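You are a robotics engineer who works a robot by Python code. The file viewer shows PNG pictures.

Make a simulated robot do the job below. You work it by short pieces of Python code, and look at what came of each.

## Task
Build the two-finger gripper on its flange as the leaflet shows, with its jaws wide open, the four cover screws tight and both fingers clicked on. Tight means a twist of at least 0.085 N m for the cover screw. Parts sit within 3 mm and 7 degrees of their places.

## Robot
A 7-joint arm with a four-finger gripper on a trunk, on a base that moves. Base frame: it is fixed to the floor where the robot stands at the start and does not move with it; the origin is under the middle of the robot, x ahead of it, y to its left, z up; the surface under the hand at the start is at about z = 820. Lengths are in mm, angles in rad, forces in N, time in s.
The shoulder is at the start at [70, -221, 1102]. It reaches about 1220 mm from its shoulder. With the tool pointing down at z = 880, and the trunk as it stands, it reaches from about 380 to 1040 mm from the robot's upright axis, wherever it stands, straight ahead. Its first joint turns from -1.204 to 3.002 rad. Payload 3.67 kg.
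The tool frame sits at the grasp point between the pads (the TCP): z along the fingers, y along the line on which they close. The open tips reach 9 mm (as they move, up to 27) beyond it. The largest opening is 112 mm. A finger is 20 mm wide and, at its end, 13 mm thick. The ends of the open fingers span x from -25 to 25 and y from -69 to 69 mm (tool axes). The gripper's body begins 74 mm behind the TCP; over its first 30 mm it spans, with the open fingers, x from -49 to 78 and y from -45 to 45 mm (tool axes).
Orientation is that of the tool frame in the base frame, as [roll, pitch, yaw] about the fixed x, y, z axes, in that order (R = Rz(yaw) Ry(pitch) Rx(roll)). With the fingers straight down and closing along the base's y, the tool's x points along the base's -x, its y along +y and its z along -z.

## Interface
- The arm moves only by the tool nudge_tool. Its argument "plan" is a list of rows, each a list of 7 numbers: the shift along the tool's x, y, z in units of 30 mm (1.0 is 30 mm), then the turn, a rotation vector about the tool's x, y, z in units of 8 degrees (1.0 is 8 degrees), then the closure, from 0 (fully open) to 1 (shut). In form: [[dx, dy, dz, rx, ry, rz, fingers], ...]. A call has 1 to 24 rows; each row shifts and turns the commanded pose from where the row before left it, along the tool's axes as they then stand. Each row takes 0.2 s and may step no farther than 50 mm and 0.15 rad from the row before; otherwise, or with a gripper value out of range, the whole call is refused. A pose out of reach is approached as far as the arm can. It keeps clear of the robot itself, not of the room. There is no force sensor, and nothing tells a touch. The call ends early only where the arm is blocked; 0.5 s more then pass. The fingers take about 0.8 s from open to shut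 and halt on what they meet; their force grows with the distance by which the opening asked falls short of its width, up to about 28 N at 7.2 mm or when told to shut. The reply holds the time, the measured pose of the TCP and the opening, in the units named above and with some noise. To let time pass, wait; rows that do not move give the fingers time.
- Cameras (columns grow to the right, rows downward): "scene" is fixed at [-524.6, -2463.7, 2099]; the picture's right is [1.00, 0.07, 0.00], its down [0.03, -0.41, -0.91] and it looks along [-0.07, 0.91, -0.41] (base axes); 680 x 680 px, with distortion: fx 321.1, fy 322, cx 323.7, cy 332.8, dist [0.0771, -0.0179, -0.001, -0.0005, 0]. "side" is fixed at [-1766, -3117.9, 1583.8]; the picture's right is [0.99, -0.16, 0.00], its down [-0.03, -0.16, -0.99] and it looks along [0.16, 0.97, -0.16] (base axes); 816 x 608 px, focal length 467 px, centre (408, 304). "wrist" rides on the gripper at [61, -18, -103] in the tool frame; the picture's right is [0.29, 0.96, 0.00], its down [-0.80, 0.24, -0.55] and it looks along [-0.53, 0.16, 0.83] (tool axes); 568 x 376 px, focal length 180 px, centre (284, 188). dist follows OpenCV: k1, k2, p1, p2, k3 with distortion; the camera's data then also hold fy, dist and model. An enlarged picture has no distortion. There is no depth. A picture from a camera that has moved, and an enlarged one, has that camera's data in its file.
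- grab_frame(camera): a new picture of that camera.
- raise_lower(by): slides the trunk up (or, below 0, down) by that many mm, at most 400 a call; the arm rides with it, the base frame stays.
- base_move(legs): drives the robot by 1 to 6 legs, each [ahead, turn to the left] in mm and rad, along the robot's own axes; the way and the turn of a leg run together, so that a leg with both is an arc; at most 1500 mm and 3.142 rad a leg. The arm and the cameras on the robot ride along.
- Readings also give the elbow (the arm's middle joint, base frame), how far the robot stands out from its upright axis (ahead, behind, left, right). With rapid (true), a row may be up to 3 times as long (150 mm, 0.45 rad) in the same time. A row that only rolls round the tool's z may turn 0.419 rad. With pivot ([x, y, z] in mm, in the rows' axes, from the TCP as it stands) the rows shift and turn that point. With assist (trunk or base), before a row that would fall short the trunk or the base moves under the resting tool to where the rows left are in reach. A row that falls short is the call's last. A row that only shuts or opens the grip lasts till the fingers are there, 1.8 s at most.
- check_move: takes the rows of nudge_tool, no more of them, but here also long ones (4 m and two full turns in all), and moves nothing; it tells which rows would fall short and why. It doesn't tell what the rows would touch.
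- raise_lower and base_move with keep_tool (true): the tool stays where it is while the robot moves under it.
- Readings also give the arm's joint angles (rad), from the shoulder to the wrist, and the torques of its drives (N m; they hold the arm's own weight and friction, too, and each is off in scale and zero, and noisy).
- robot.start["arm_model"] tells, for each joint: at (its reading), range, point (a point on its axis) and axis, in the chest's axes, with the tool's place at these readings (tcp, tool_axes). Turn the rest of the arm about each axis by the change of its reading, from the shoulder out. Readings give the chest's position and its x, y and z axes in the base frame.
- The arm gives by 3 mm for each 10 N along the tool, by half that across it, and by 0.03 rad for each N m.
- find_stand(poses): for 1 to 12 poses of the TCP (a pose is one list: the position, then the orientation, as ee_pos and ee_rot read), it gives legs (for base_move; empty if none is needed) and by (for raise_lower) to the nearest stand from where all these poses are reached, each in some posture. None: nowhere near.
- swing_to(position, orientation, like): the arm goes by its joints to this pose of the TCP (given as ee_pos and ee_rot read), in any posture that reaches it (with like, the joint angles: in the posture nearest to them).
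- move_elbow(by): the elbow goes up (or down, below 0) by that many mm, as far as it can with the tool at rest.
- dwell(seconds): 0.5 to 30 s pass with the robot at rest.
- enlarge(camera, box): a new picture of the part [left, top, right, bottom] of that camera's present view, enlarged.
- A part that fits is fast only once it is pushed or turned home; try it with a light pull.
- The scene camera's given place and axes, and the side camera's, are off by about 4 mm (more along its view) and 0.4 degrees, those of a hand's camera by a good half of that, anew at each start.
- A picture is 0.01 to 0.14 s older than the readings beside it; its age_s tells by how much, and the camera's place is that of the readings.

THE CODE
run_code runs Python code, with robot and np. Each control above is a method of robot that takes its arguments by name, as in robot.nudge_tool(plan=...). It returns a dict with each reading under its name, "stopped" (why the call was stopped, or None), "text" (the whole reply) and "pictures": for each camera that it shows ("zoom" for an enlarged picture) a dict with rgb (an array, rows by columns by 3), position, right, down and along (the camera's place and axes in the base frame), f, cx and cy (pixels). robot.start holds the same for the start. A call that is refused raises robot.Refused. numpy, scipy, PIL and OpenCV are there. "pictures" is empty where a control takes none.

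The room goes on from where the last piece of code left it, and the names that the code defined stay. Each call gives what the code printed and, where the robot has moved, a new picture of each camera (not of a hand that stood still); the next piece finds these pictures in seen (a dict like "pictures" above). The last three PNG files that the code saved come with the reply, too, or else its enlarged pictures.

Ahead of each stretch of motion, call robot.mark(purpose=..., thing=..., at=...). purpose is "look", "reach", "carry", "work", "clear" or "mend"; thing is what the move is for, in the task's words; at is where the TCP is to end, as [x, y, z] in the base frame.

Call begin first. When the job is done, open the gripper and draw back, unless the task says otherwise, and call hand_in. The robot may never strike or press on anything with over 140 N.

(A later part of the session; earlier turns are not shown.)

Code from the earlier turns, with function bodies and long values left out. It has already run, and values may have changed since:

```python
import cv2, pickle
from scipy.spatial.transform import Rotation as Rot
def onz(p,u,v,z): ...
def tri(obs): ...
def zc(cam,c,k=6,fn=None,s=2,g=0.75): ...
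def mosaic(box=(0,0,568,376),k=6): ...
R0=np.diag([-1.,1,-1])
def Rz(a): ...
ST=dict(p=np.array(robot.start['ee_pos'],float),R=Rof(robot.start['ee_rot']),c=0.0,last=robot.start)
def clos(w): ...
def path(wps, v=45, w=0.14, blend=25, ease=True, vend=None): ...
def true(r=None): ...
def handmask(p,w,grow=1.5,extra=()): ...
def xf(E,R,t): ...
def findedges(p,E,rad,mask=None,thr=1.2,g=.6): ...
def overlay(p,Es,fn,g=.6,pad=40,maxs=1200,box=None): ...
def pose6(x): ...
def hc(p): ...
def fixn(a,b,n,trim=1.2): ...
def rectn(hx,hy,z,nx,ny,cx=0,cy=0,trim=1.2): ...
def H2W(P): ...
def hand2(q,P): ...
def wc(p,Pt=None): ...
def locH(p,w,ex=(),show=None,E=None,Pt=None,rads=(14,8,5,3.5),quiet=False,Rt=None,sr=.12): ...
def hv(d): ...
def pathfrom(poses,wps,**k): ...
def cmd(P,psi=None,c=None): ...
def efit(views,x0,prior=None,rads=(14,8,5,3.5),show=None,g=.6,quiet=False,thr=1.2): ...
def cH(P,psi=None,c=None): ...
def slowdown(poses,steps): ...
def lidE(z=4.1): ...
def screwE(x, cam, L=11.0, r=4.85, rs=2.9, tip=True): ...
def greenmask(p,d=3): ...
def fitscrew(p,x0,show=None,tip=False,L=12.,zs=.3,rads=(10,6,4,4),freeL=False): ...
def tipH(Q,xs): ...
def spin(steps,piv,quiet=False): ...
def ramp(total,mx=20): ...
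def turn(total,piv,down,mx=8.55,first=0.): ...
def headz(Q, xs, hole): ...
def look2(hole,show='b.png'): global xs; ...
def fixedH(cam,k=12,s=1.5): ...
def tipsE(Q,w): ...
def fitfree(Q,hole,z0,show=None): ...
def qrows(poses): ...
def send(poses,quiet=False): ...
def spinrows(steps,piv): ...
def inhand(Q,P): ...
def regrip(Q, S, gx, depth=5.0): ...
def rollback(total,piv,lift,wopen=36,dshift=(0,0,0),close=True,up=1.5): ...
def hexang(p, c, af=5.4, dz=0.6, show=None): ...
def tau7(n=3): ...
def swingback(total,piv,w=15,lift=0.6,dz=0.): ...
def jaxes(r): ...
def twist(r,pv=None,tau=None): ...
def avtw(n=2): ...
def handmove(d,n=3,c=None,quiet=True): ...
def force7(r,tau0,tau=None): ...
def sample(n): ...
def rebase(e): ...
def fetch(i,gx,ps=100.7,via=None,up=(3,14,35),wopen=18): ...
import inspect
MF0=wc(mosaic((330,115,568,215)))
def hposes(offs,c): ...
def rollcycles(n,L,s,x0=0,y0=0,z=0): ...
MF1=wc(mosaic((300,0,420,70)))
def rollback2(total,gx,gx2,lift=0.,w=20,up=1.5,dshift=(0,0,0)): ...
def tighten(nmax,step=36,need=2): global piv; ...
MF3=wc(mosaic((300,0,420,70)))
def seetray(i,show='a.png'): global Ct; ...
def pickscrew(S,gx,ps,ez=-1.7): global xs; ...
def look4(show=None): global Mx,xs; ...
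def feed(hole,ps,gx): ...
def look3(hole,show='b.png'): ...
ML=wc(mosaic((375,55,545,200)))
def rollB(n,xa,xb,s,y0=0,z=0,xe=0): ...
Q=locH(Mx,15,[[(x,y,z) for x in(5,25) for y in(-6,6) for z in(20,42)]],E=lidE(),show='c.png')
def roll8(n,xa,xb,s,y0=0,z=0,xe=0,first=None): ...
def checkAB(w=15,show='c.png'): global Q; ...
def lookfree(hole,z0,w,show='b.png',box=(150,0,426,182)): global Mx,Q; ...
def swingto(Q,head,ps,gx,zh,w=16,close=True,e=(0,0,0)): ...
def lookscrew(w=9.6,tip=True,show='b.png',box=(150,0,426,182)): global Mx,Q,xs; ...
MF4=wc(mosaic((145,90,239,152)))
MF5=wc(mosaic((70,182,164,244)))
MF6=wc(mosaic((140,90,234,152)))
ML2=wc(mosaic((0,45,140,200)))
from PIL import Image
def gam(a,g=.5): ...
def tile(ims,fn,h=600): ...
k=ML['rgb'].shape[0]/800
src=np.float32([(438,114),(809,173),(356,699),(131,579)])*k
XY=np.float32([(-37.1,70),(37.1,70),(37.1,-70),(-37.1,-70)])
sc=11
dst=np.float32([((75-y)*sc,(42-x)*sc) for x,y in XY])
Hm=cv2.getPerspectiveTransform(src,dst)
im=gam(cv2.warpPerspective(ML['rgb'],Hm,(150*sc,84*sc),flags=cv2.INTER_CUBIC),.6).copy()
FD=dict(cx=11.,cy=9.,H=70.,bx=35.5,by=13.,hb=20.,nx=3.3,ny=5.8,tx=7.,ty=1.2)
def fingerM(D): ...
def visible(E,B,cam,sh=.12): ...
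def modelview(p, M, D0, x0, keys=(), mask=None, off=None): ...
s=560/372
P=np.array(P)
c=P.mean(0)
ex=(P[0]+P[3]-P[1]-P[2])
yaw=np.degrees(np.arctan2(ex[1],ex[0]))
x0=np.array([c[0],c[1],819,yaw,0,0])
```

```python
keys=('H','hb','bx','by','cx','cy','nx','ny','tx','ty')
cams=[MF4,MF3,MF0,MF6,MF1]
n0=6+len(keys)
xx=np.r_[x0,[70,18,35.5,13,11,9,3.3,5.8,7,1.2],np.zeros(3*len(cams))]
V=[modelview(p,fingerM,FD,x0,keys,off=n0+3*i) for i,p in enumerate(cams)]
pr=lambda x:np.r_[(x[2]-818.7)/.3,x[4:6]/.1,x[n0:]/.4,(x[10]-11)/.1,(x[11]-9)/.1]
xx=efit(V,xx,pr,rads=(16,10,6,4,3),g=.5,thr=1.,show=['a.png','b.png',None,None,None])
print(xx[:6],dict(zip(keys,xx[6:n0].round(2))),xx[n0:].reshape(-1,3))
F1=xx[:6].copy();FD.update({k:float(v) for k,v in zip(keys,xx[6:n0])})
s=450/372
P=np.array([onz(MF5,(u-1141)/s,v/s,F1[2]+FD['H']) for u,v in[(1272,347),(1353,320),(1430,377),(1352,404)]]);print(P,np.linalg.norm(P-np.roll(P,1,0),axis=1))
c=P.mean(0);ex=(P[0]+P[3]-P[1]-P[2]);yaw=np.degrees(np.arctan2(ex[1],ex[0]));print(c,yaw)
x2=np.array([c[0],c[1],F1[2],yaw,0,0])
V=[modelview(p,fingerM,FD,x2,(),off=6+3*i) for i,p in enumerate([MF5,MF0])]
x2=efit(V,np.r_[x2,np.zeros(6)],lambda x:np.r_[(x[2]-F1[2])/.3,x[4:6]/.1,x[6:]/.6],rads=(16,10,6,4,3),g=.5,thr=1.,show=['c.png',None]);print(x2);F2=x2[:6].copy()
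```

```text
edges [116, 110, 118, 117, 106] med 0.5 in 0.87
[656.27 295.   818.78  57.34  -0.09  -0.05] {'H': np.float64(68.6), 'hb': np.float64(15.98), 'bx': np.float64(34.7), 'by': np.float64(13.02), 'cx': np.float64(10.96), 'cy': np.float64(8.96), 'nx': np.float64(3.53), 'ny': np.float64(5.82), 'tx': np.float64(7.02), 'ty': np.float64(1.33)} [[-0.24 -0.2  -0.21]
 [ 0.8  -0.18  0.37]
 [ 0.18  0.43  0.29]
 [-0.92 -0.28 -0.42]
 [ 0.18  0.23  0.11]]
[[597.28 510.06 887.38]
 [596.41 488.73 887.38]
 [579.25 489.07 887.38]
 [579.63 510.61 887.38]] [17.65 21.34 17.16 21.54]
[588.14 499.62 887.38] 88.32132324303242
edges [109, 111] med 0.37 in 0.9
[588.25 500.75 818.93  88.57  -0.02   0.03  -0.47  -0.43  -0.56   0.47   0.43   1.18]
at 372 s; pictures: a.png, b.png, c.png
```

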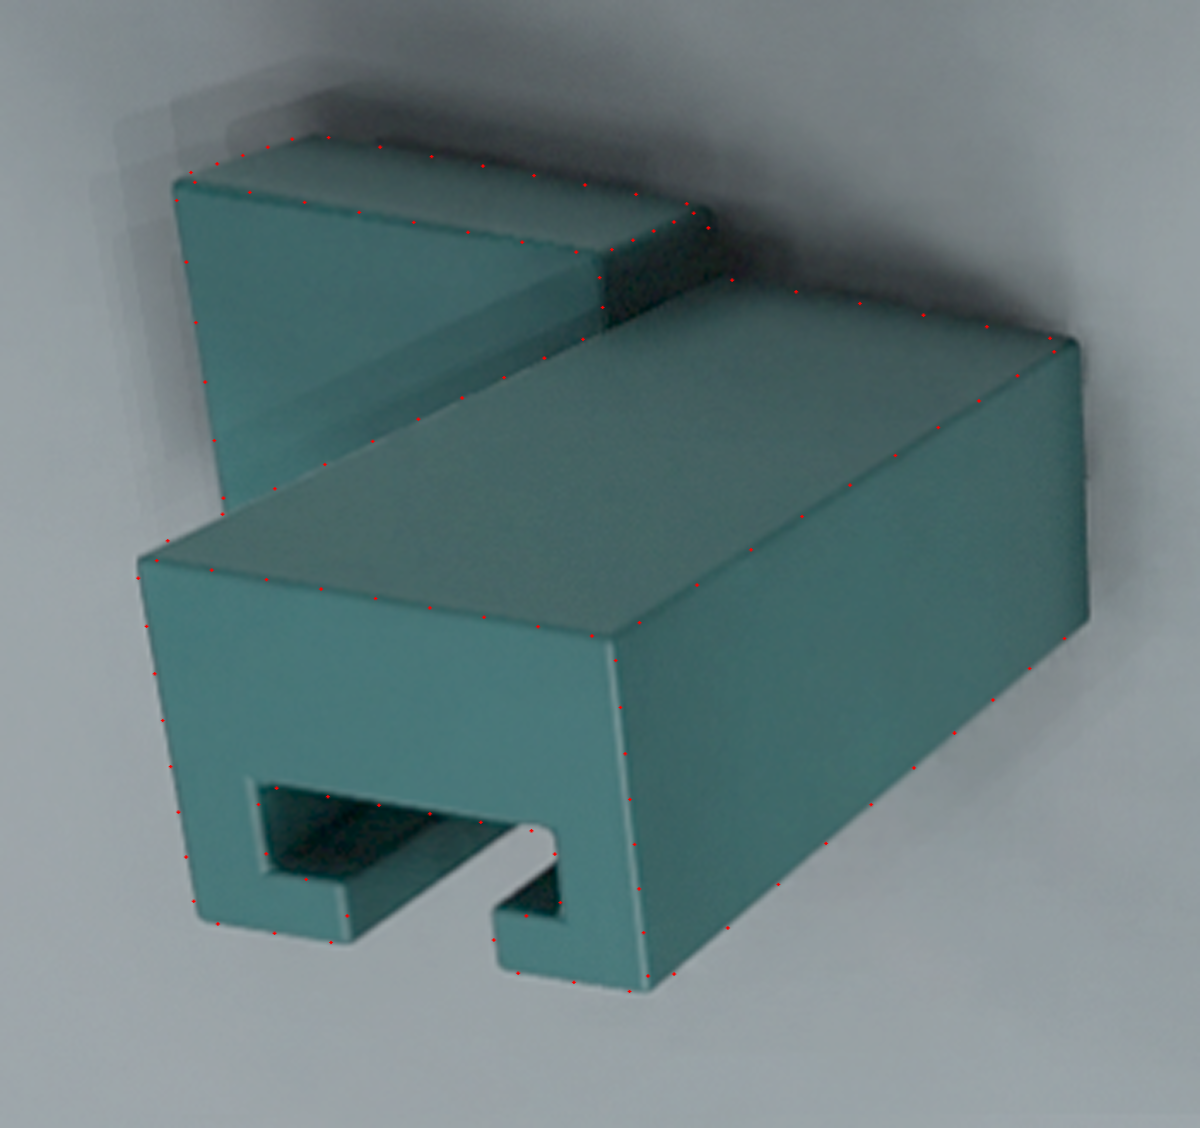

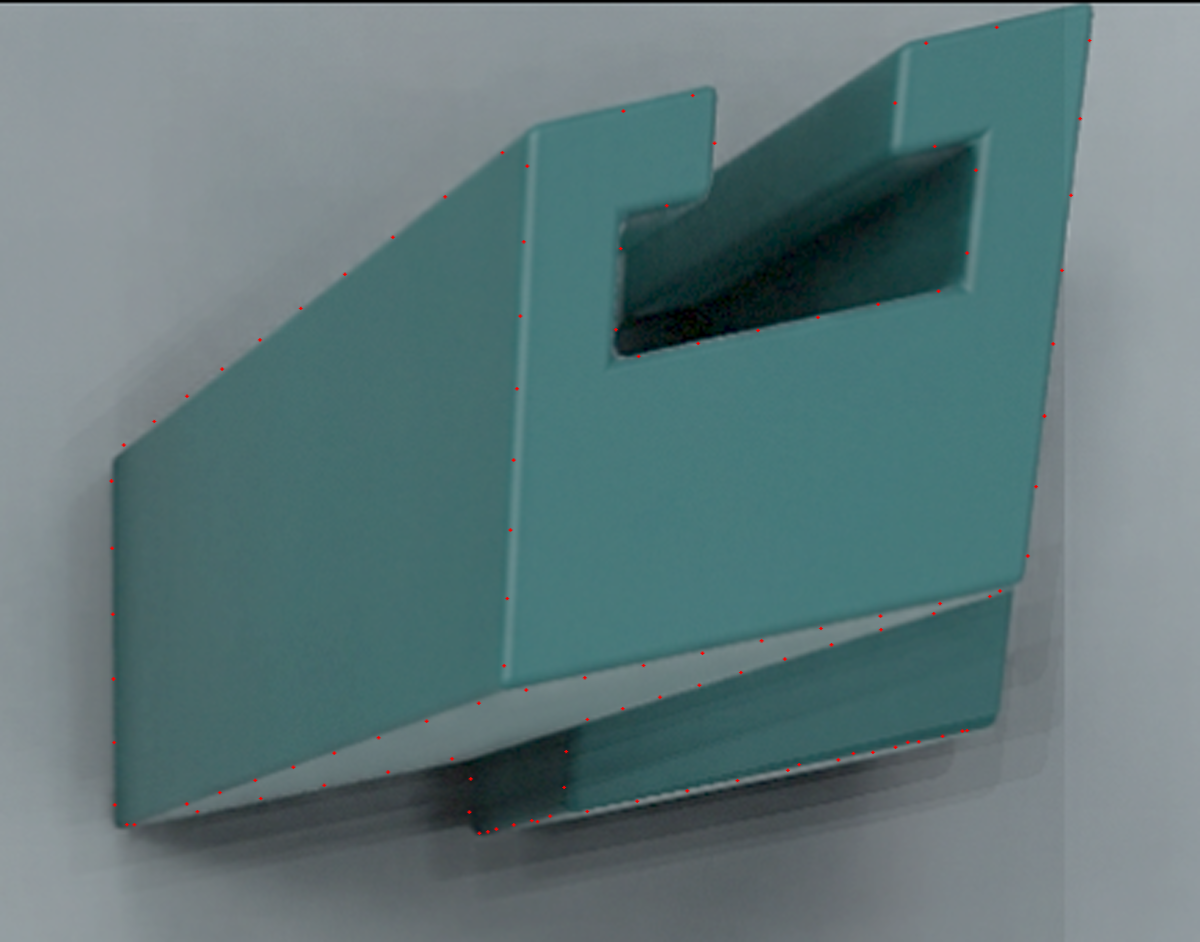

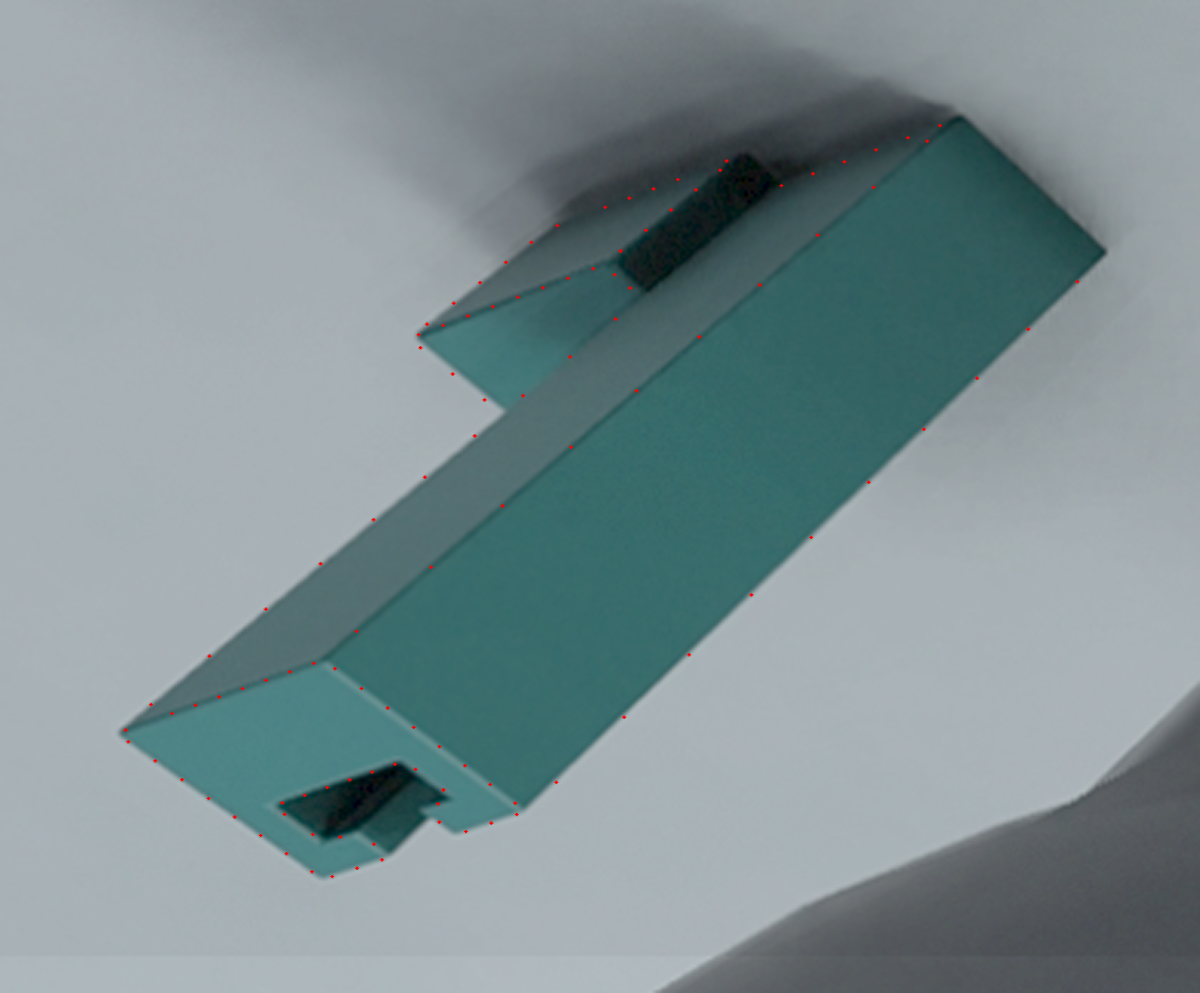

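```python
FD.update(cx=11.,cy=9.,by=13.,bx=35.,hb=16.)
robot.mark(purpose='clear',thing='cover screw',at=list(true()[0]+[0,0,32]))
p0=ST['p'].copy();Rr=ST['R']
r=send([(p0,Rr,clos(17))]+[(p0+[0,0,u],Rr,clos(17)) for u in (3,14,30)],quiet=True)
zc('wrist',(290,130),3.5,'c.png',g=.6)
EOFF=np.array([.3,0,-1.7]);EH=EOFF.copy()
ps=F1[3]-90;T=F1[:3]+Rz(ps)@[15,-.3,0]+[0,0,FD['H']-36+26.8];print(T,ps)
robot.mark(purpose='reach',thing='finger',at=list(T))
poses=path([cmd(T+[-4,-8,92],ps+22,clos(40)),cmd(T+[0,0,58],ps,clos(42)),cmd(T+[0,0,10])],blend=15,w=.147)
r=send(slowdown(poses,[5,3,2]))
Mx=mosaic((190,0,400,200));Cw=wc(Mx)
V=[modelview(Cw,fingerM,FD,F1,mask=handmask(Mx,42,1.5))]
x=efit(V,F1,lambda x:np.r_[(x[2]-818.8)/.5,x[4:6]/.1],rads=(16,10,6,4,3),g=.5,thr=1.,show=['a.png']);print(x)
P,Rm=true();print('in hand',R0@Rm.T@(x[:3]-P))
```

```text
[668.74 286.65 878.18] -32.65850618817486
t 377.6 TCP [668.37 287.7  877.24] psi -32.64 tilt [-0.12  0.09] | true-cmd [ 0.03  0.93 -2.57] rot [-0.12  0.09 -0.02] | w 42.5 stop None 
   q [2.229, -0.288, 0.764, 1.487, -0.581, -0.878, 1.67] tau [40.4, 11.83, 3.65, -19.56, -0.06, 0.04, 0.18]
edges [103] med 0.51 in 0.82
[655.81 294.98 819.23  57.92   0.1    0.11]
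in hand [-14.5   -0.48 -58.02]
at 378 s; pictures: scene, wrist, side, c.png, a.png
```

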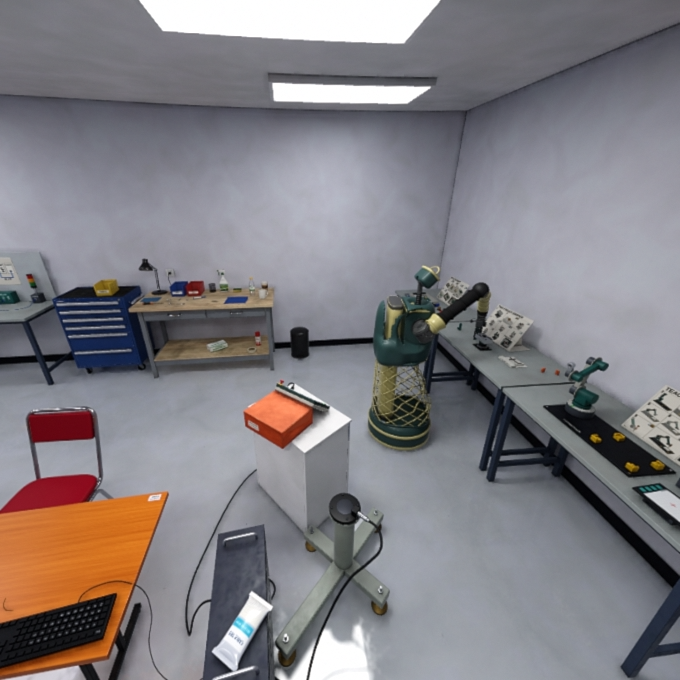

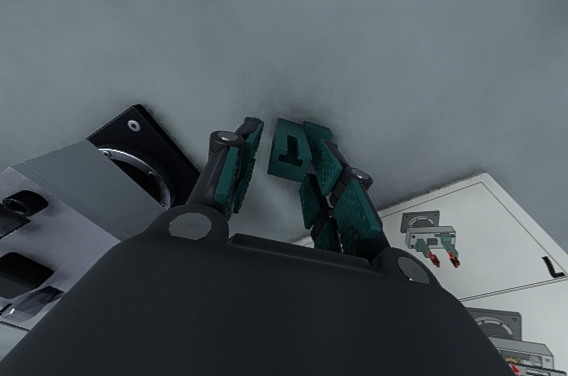

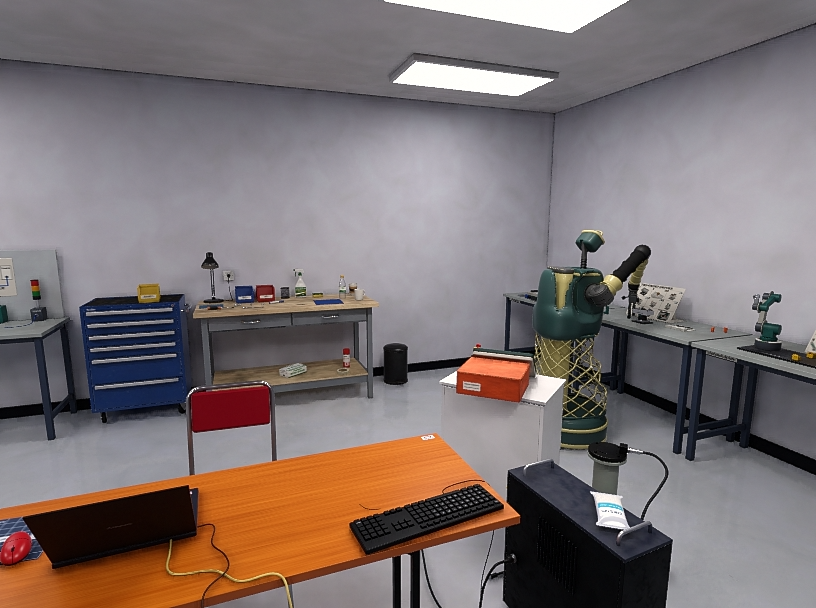

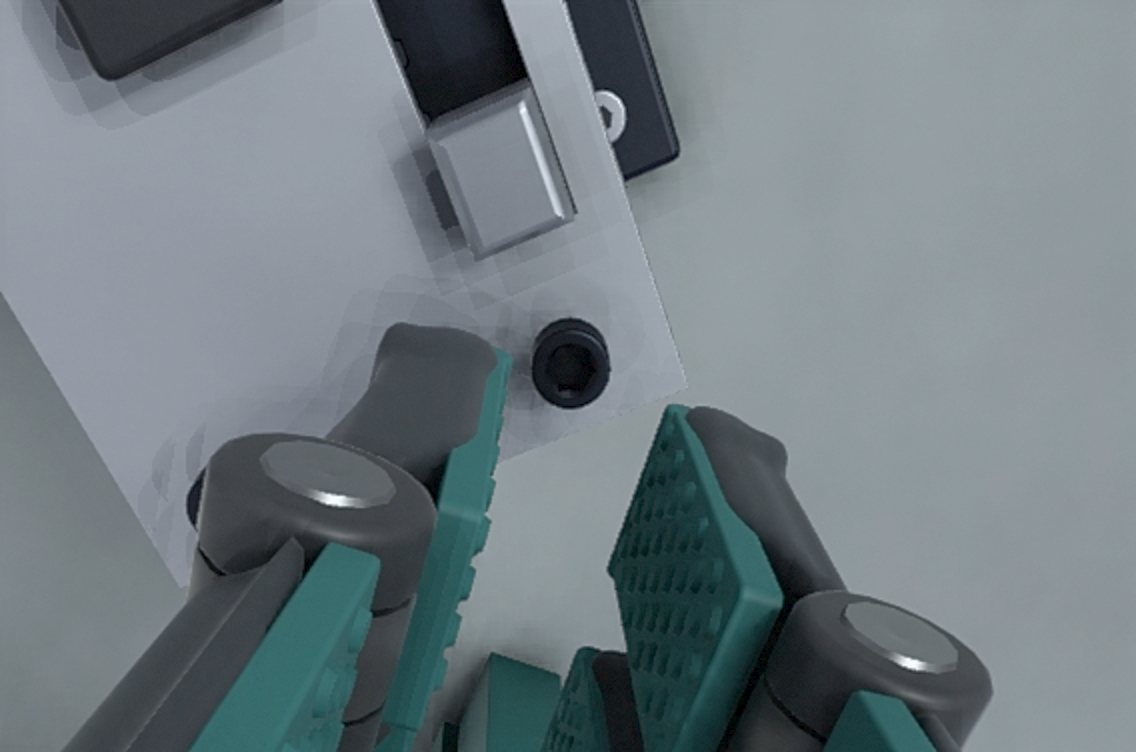

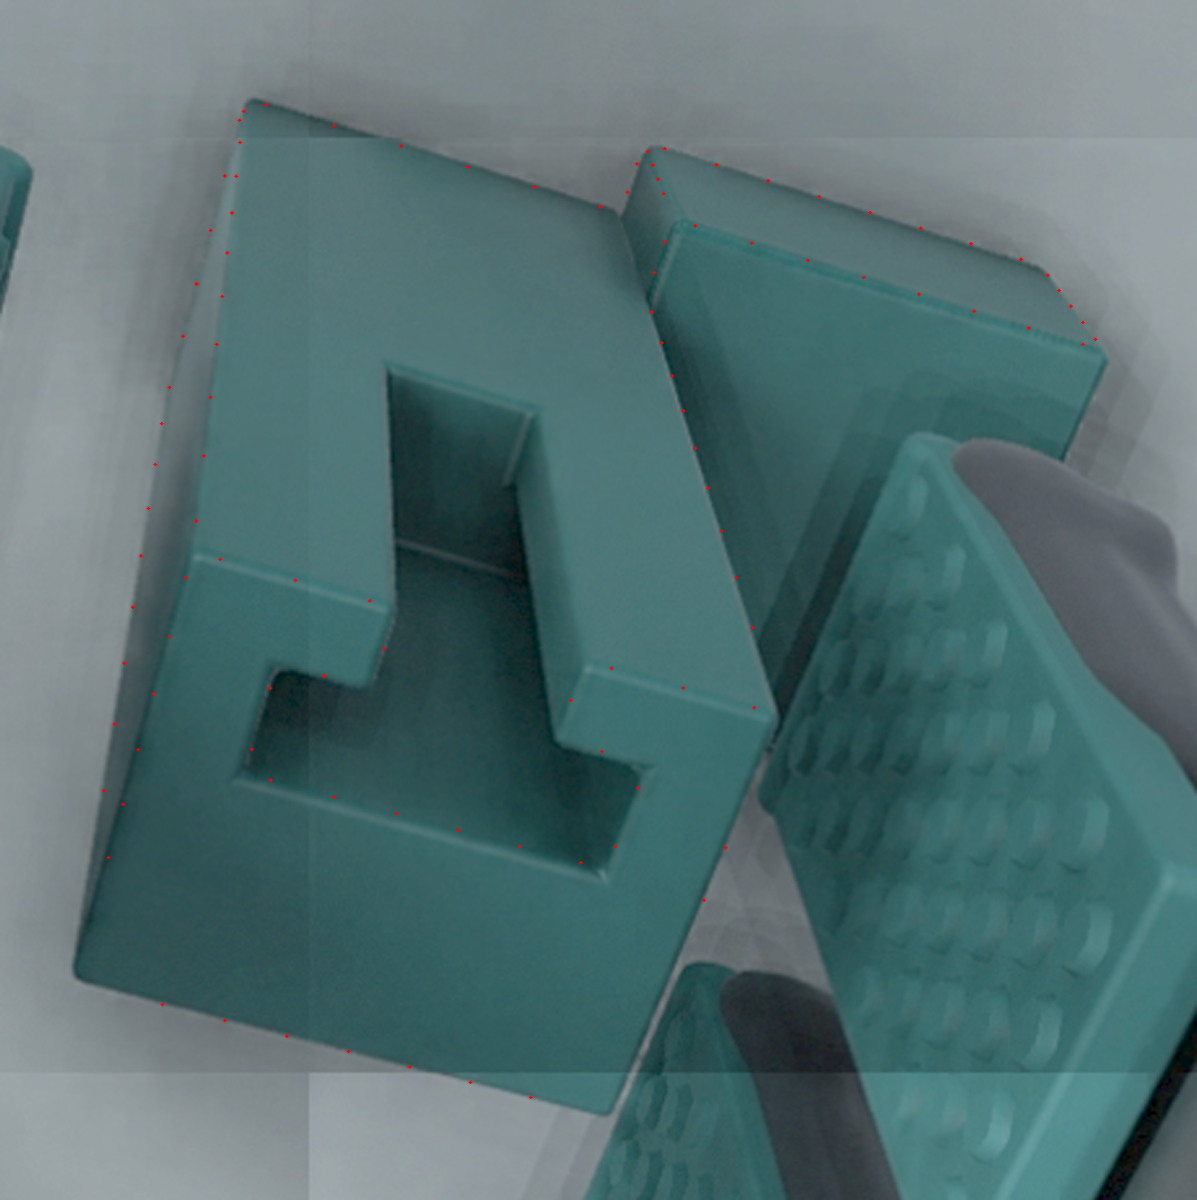

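```python
_fm=fingerM
def fingerM(D):
    E,B=_fm(D);zf=D['zf'];nx,cy,ty=D['nx'],D['cy'],D['ty']
    E=np.vstack([E,fixn((-nx,cy,zf),(nx,cy,zf),3,1.),fixn((-nx,ty,zf),(nx,ty,zf),3,1.)]+[fixn((s*nx,cy,zf),(s*nx,cy,D['H']),8,2.) for s in(1,-1)])
    return E,np.vstack([B,[[(-D['cx'],-cy,0),(D['cx'],cy,zf)]]])
FD['zf']=36.
keys=('zf','H','hb','bx')
V=[modelview(Cw,fingerM,FD,x,keys,mask=handmask(Mx,42,1.5))]
xx=efit(V,np.r_[x,36,68.6,16,35],lambda x:np.r_[(x[2]-818.8)/.5,x[4:6]/.1],rads=(16,10,6,4,3),g=.5,thr=1.,show=['a.png']);print(xx)
robot.mark(purpose='reach',thing='finger',at=list(T))
p0=ST['p'].copy();Rr=ST['R'];d=Rr@R0@np.array([0,-.7,0]);Rn=Rz(.4)@Rr
r=send([(p0+d,Rn,clos(33)),(p0+d,Rn,clos(25)),(p0+d,Rn,1.)])
def fitpart(M,D,x0,w,show='b.png',box=(220,62,404,200),prior=None,rads=(14,8,5,3,3),grow=1.):
    global Mp
    Mp=mosaic(box);q=hc(Mp)
    pr=prior or (lambda x:np.r_[(x[1]-.3)/.3,(x[3]-x0[3])/.5,x[4]/.5,x[5]/1.])
    x=efit([modelview(q,M,D,x0,mask=handmask(Mp,w,grow))],x0,pr,rads=rads,g=.5,thr=1.,show=[show] if show else None)
    print('part in hand',x);return x
FD['zf']=float(xx[6])
xp=fitpart(fingerM,FD,np.array([-14.5,.3,-58,90,0,0]),22)
```

```text
edges [121] med 0.38 in 0.83
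[655.86 294.95 818.45  57.69   0.11   0.05  42.67  69.76  15.69  35.33]
t 378.5 TCP [668.5  286.42 877.61] psi -32.15 tilt [-0.04  0.09] | true-cmd [ 0.48  0.16 -2.21] rot [-0.04  0.09  0.07] | w 21.9 stop None 
   q [2.231, -0.284, 0.766, 1.492, -0.583, -0.876, 1.662] tau [39.13, 11.62, 3.33, -19.41, 0.05, -0.23, 0.22]
edges [74] med 0.32 in 0.88
part in hand [-15.03   0.46 -57.97  89.99   0.2    0.44]
at 379 s; pictures: scene, wrist, side, a.png, b.png
```

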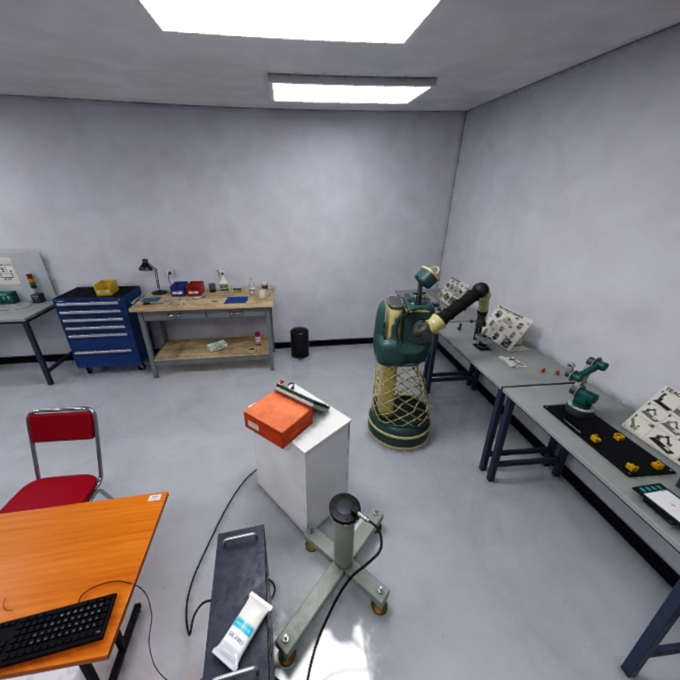

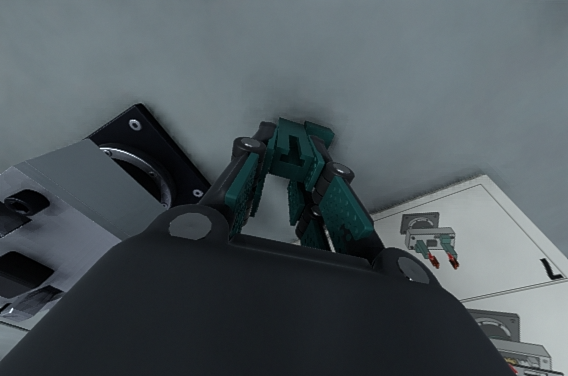

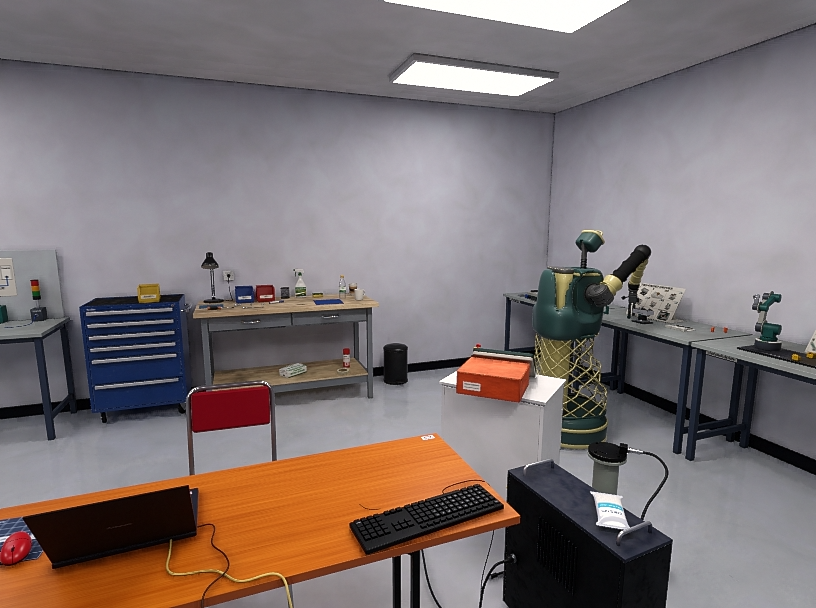

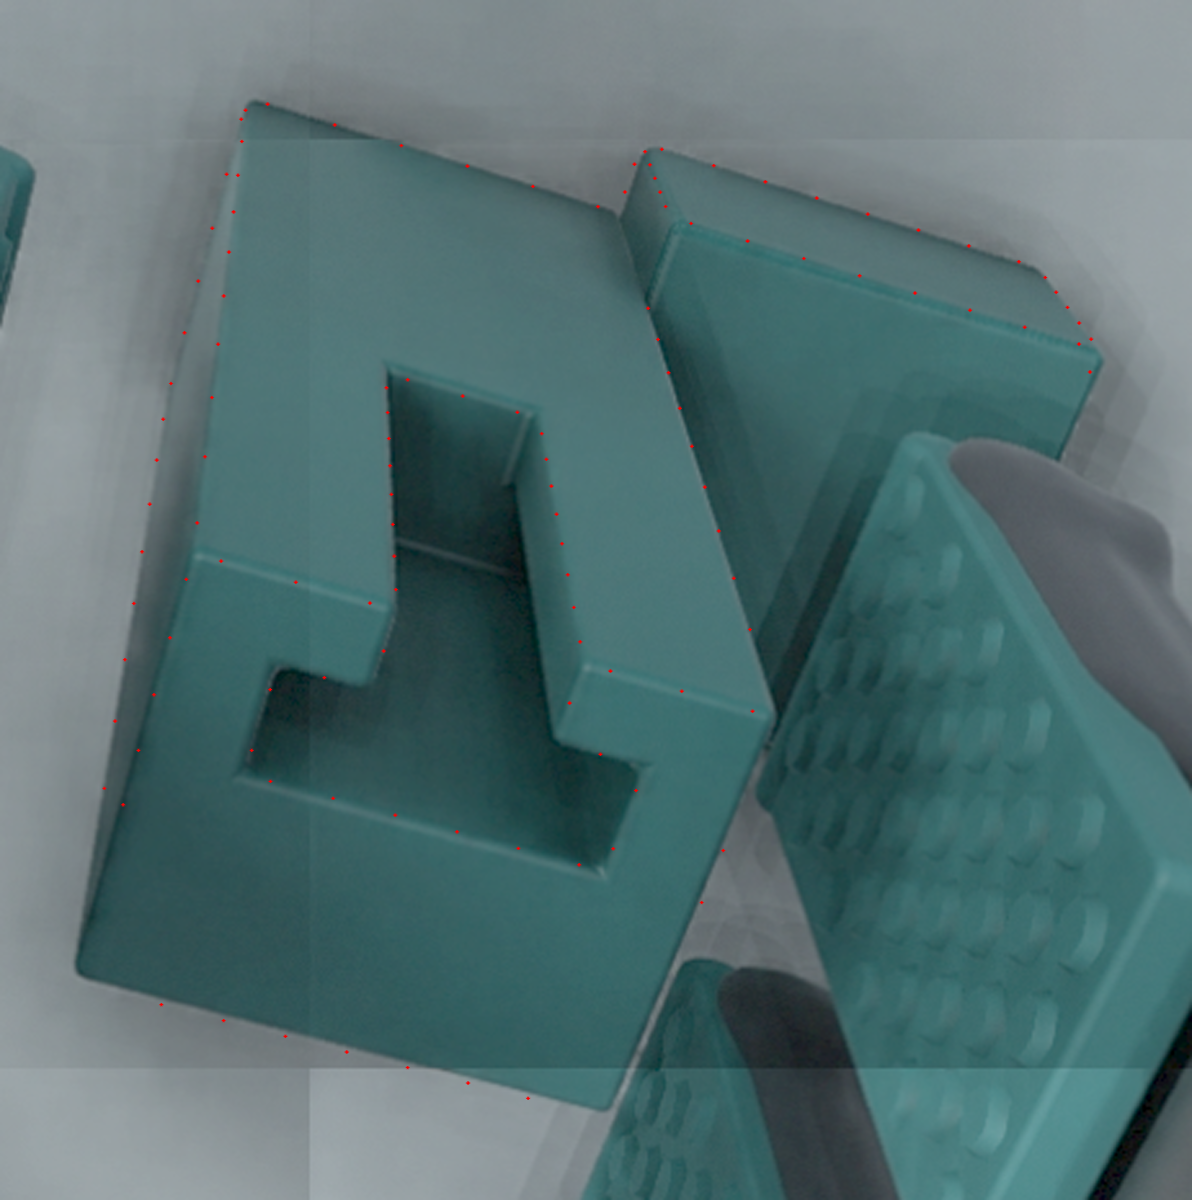

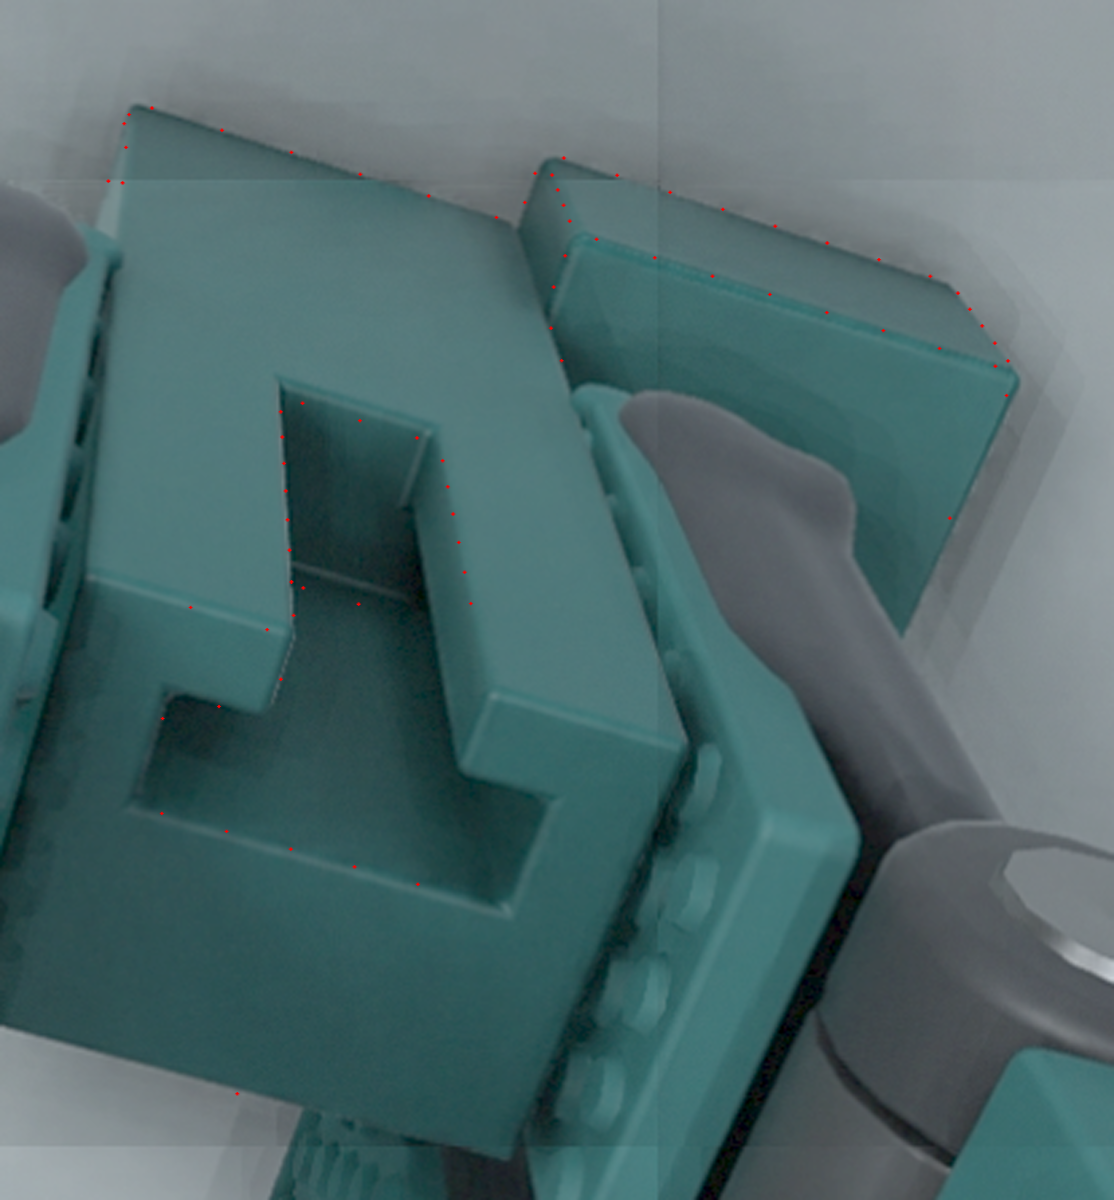

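```python
FD['zf']=41.
TH=np.array([0,-37.8,18.5])-Rz(-90)@xp[:3];print(TH)
robot.mark(purpose='carry',thing='finger',at=list(H2W(TH-[0,0,14.4])))
p0=ST['p'].copy();Rr=ST['R']
poses=[(p0+[0,0,u],Rr,1.0) for u in(4,15)]
poses=pathfrom(poses,[(p0+[0,-4,75],None,None),cH([12,105,98],-58),cH(TH+[0,8,22],-90),cH(TH+[0,0,7],-90)],blend=22)
poses=slowdown(poses,[3,2.5,1.5]);print(len(poses))
r=send(poses)
def boxpts(x,B):
    R_,t=pose6(x);out=[]
    for lo,hi in B:
        lo=np.array(lo)-1;hi=np.array(hi)+1
        out.append([R0@(R_@np.array([a,b,c])+t) for a in(lo[0],hi[0]) for b in(lo[1],hi[1]) for c in(lo[2],hi[2])])
    return out
def lookpart(M,D,x0,w,show=('a.png','b.png'),E=None,box=(150,0,426,200),prior=None,ex=()):
    global Q,Mx,Mp
    Mx=mosaic(box);q=hc(Mx)
    pr=prior or (lambda x:np.r_[(x[1]-.3)/.3,(x[3]-x0[3])/.5,x[4]/.5,x[5]/1.])
    x=efit([modelview(q,M,D,x0,mask=handmask(Mx,w,1.))],x0,pr,rads=(12,8,5,3,3),g=.5,thr=1.,show=[show[1]] if show[1] else None)
    Q=locH(Mx,w,list(boxpts(x,M(D)[1]))+list(ex),E=lidE() if E is None else E,show=show[0],rads=(20,14,8,5,3.5))
    R_,t=pose6(x);Rh=Q['Rt']@R0@R_;Ph=hand2(Q,t)
    yaw=np.degrees(np.arctan2(Rh[1,0],Rh[0,0]));tl=np.degrees(Rot.from_matrix(Rh@Rz(-yaw)).as_rotvec())[:2]
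    print('part in hand',x,'\npart in housing',Ph,'yaw %.2f'%yaw,'tilt',tl)
    return x,Ph,Rh
xp,Ph,Rh=lookpart(fingerM,FD,xp,22);print('socket',Ph+Rh@[24.5,0,0])
```

```text
[ -0.46 -52.83  76.47]
15
t 381.8 TCP [670.75  82.17 993.49] psi -79.27 tilt [0.01 0.07] | true-cmd [ 1.23 -0.35 -1.83] rot [ 0.01  0.07 -0.01] | w 21.9 stop None 
   q [2.539, -0.058, 0.572, 1.792, -0.367, -0.836, 2.149] tau [35.71, 6.92, 0.98, -21.0, -0.1, 0.03, 0.17]
edges [75] med 0.41 in 0.84
edges [127] med 0.08 in 0.95
corr [-0.88  0.12  0.1   0.02  0.1   0.04] hand in housing [ -0.65 -53.38  76.31] psi -89.92 tilt [0.05 0.17]
part in hand [-15.19   0.39 -57.25  89.9    0.27   0.2 ] 
part in housing [ -0.46 -38.14  19.07] yaw -0.02 tilt [ 0.24 -0.1 ]
socket [ 24.04 -38.15  19.11]
at 382 s; pictures: scene, wrist, side, b.png, a.png
```

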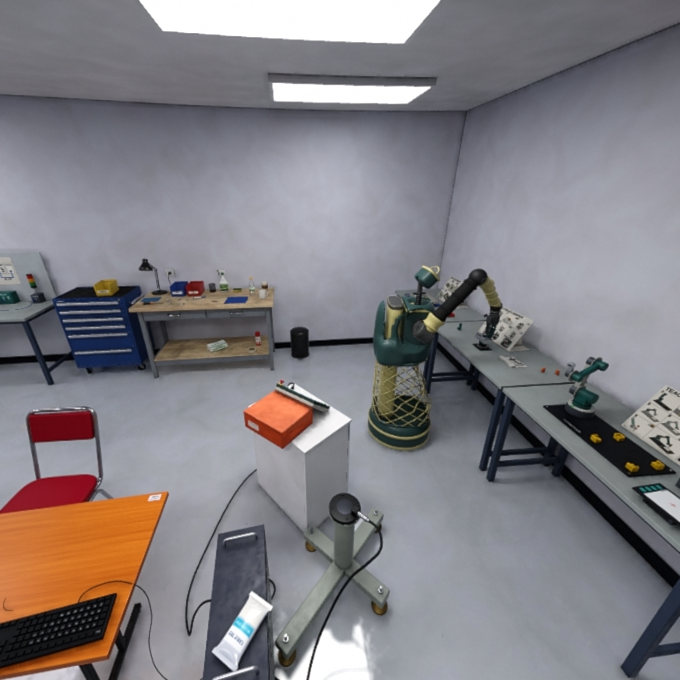

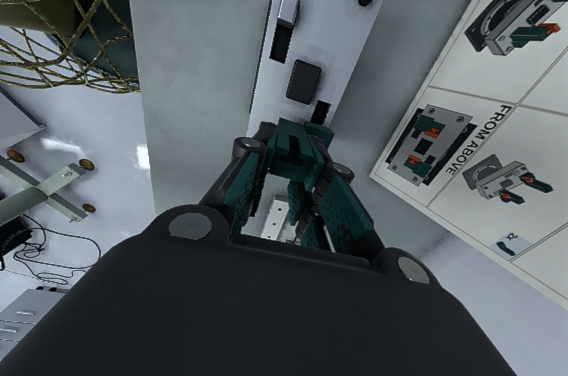

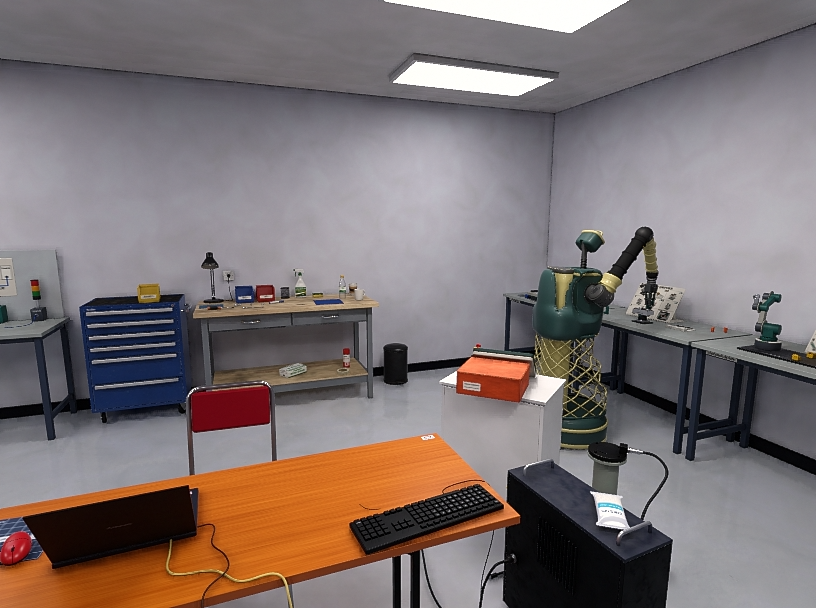

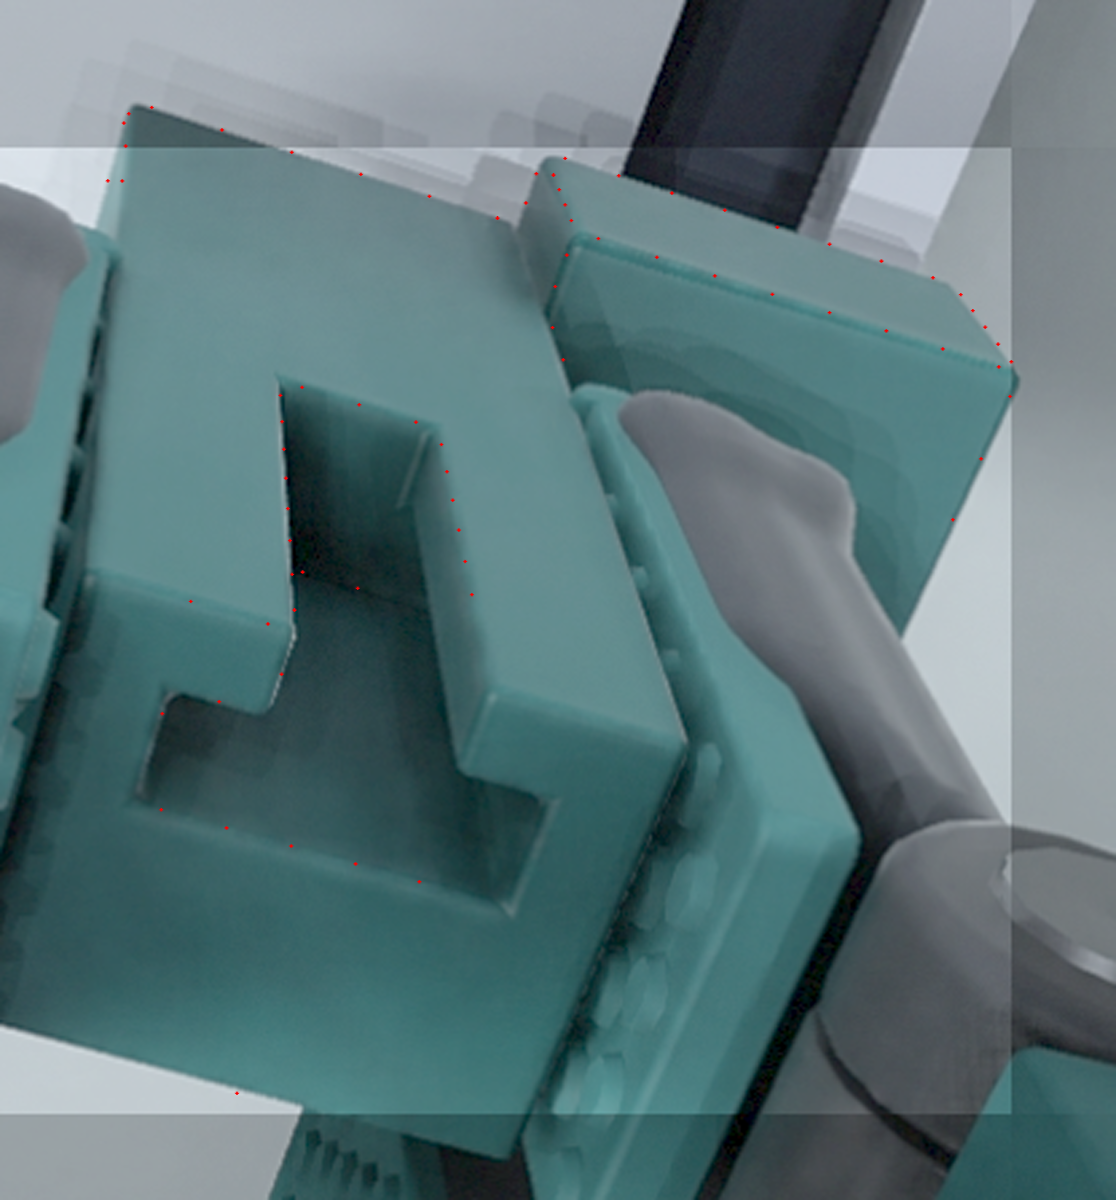

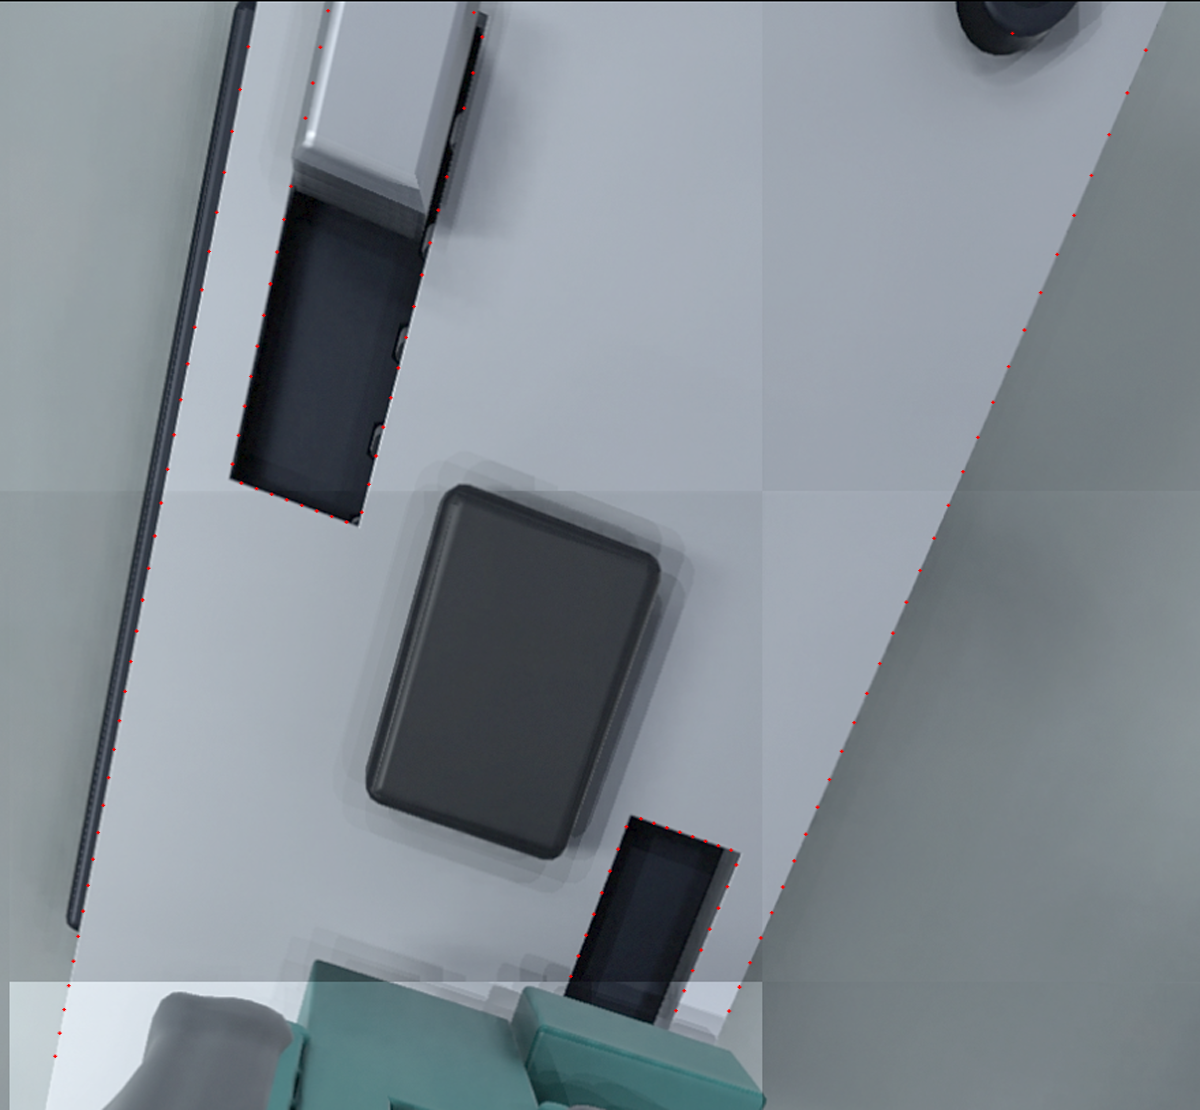

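```python
robot.mark(purpose='carry',thing='finger',at=list(H2W(Q['Pt']-[0,0,14.5])))
p0=ST['p'].copy();Rr=ST['R'];d=hv([.2,.2,0])
r=send([(p0+d-[0,0,z],Rr,1.) for z in(1.5,3.5,5.5,8,11,13.5,15)])
xp,Ph,Rh=lookpart(fingerM,FD,xp,22,show=(None,'b.png'));print('socket',Ph+Rh@[24.5,0,0])
```

```text
t 383.2 TCP [670.23  83.2  980.95] psi -79.23 tilt [ 0.21 -0.02] | true-cmd [0.48 0.33 0.64] rot [ 0.21 -0.02  0.03] | w 21.9 stop None 
   q [2.527, -0.066, 0.565, 1.799, -0.367, -0.81, 2.149] tau [32.58, 6.23, -0.77, -18.32, -0.41, -0.44, 0.29]
edges [75] med 0.37 in 0.87
edges [121] med 0.09 in 0.96
corr [-0.83  0.03  0.   -0.    0.1   0.04] hand in housing [ -0.89 -52.4   63.7 ] psi -89.88 tilt [0.2  0.04]
part in hand [-15.18   0.39 -57.51  89.87   0.26   0.27] 
part in housing [ -0.58 -37.02   6.24] yaw -0.02 tilt [ 0.48 -0.21]
socket [ 23.92 -37.03   6.33]
at 383 s; pictures: scene, wrist, side, b.png
```

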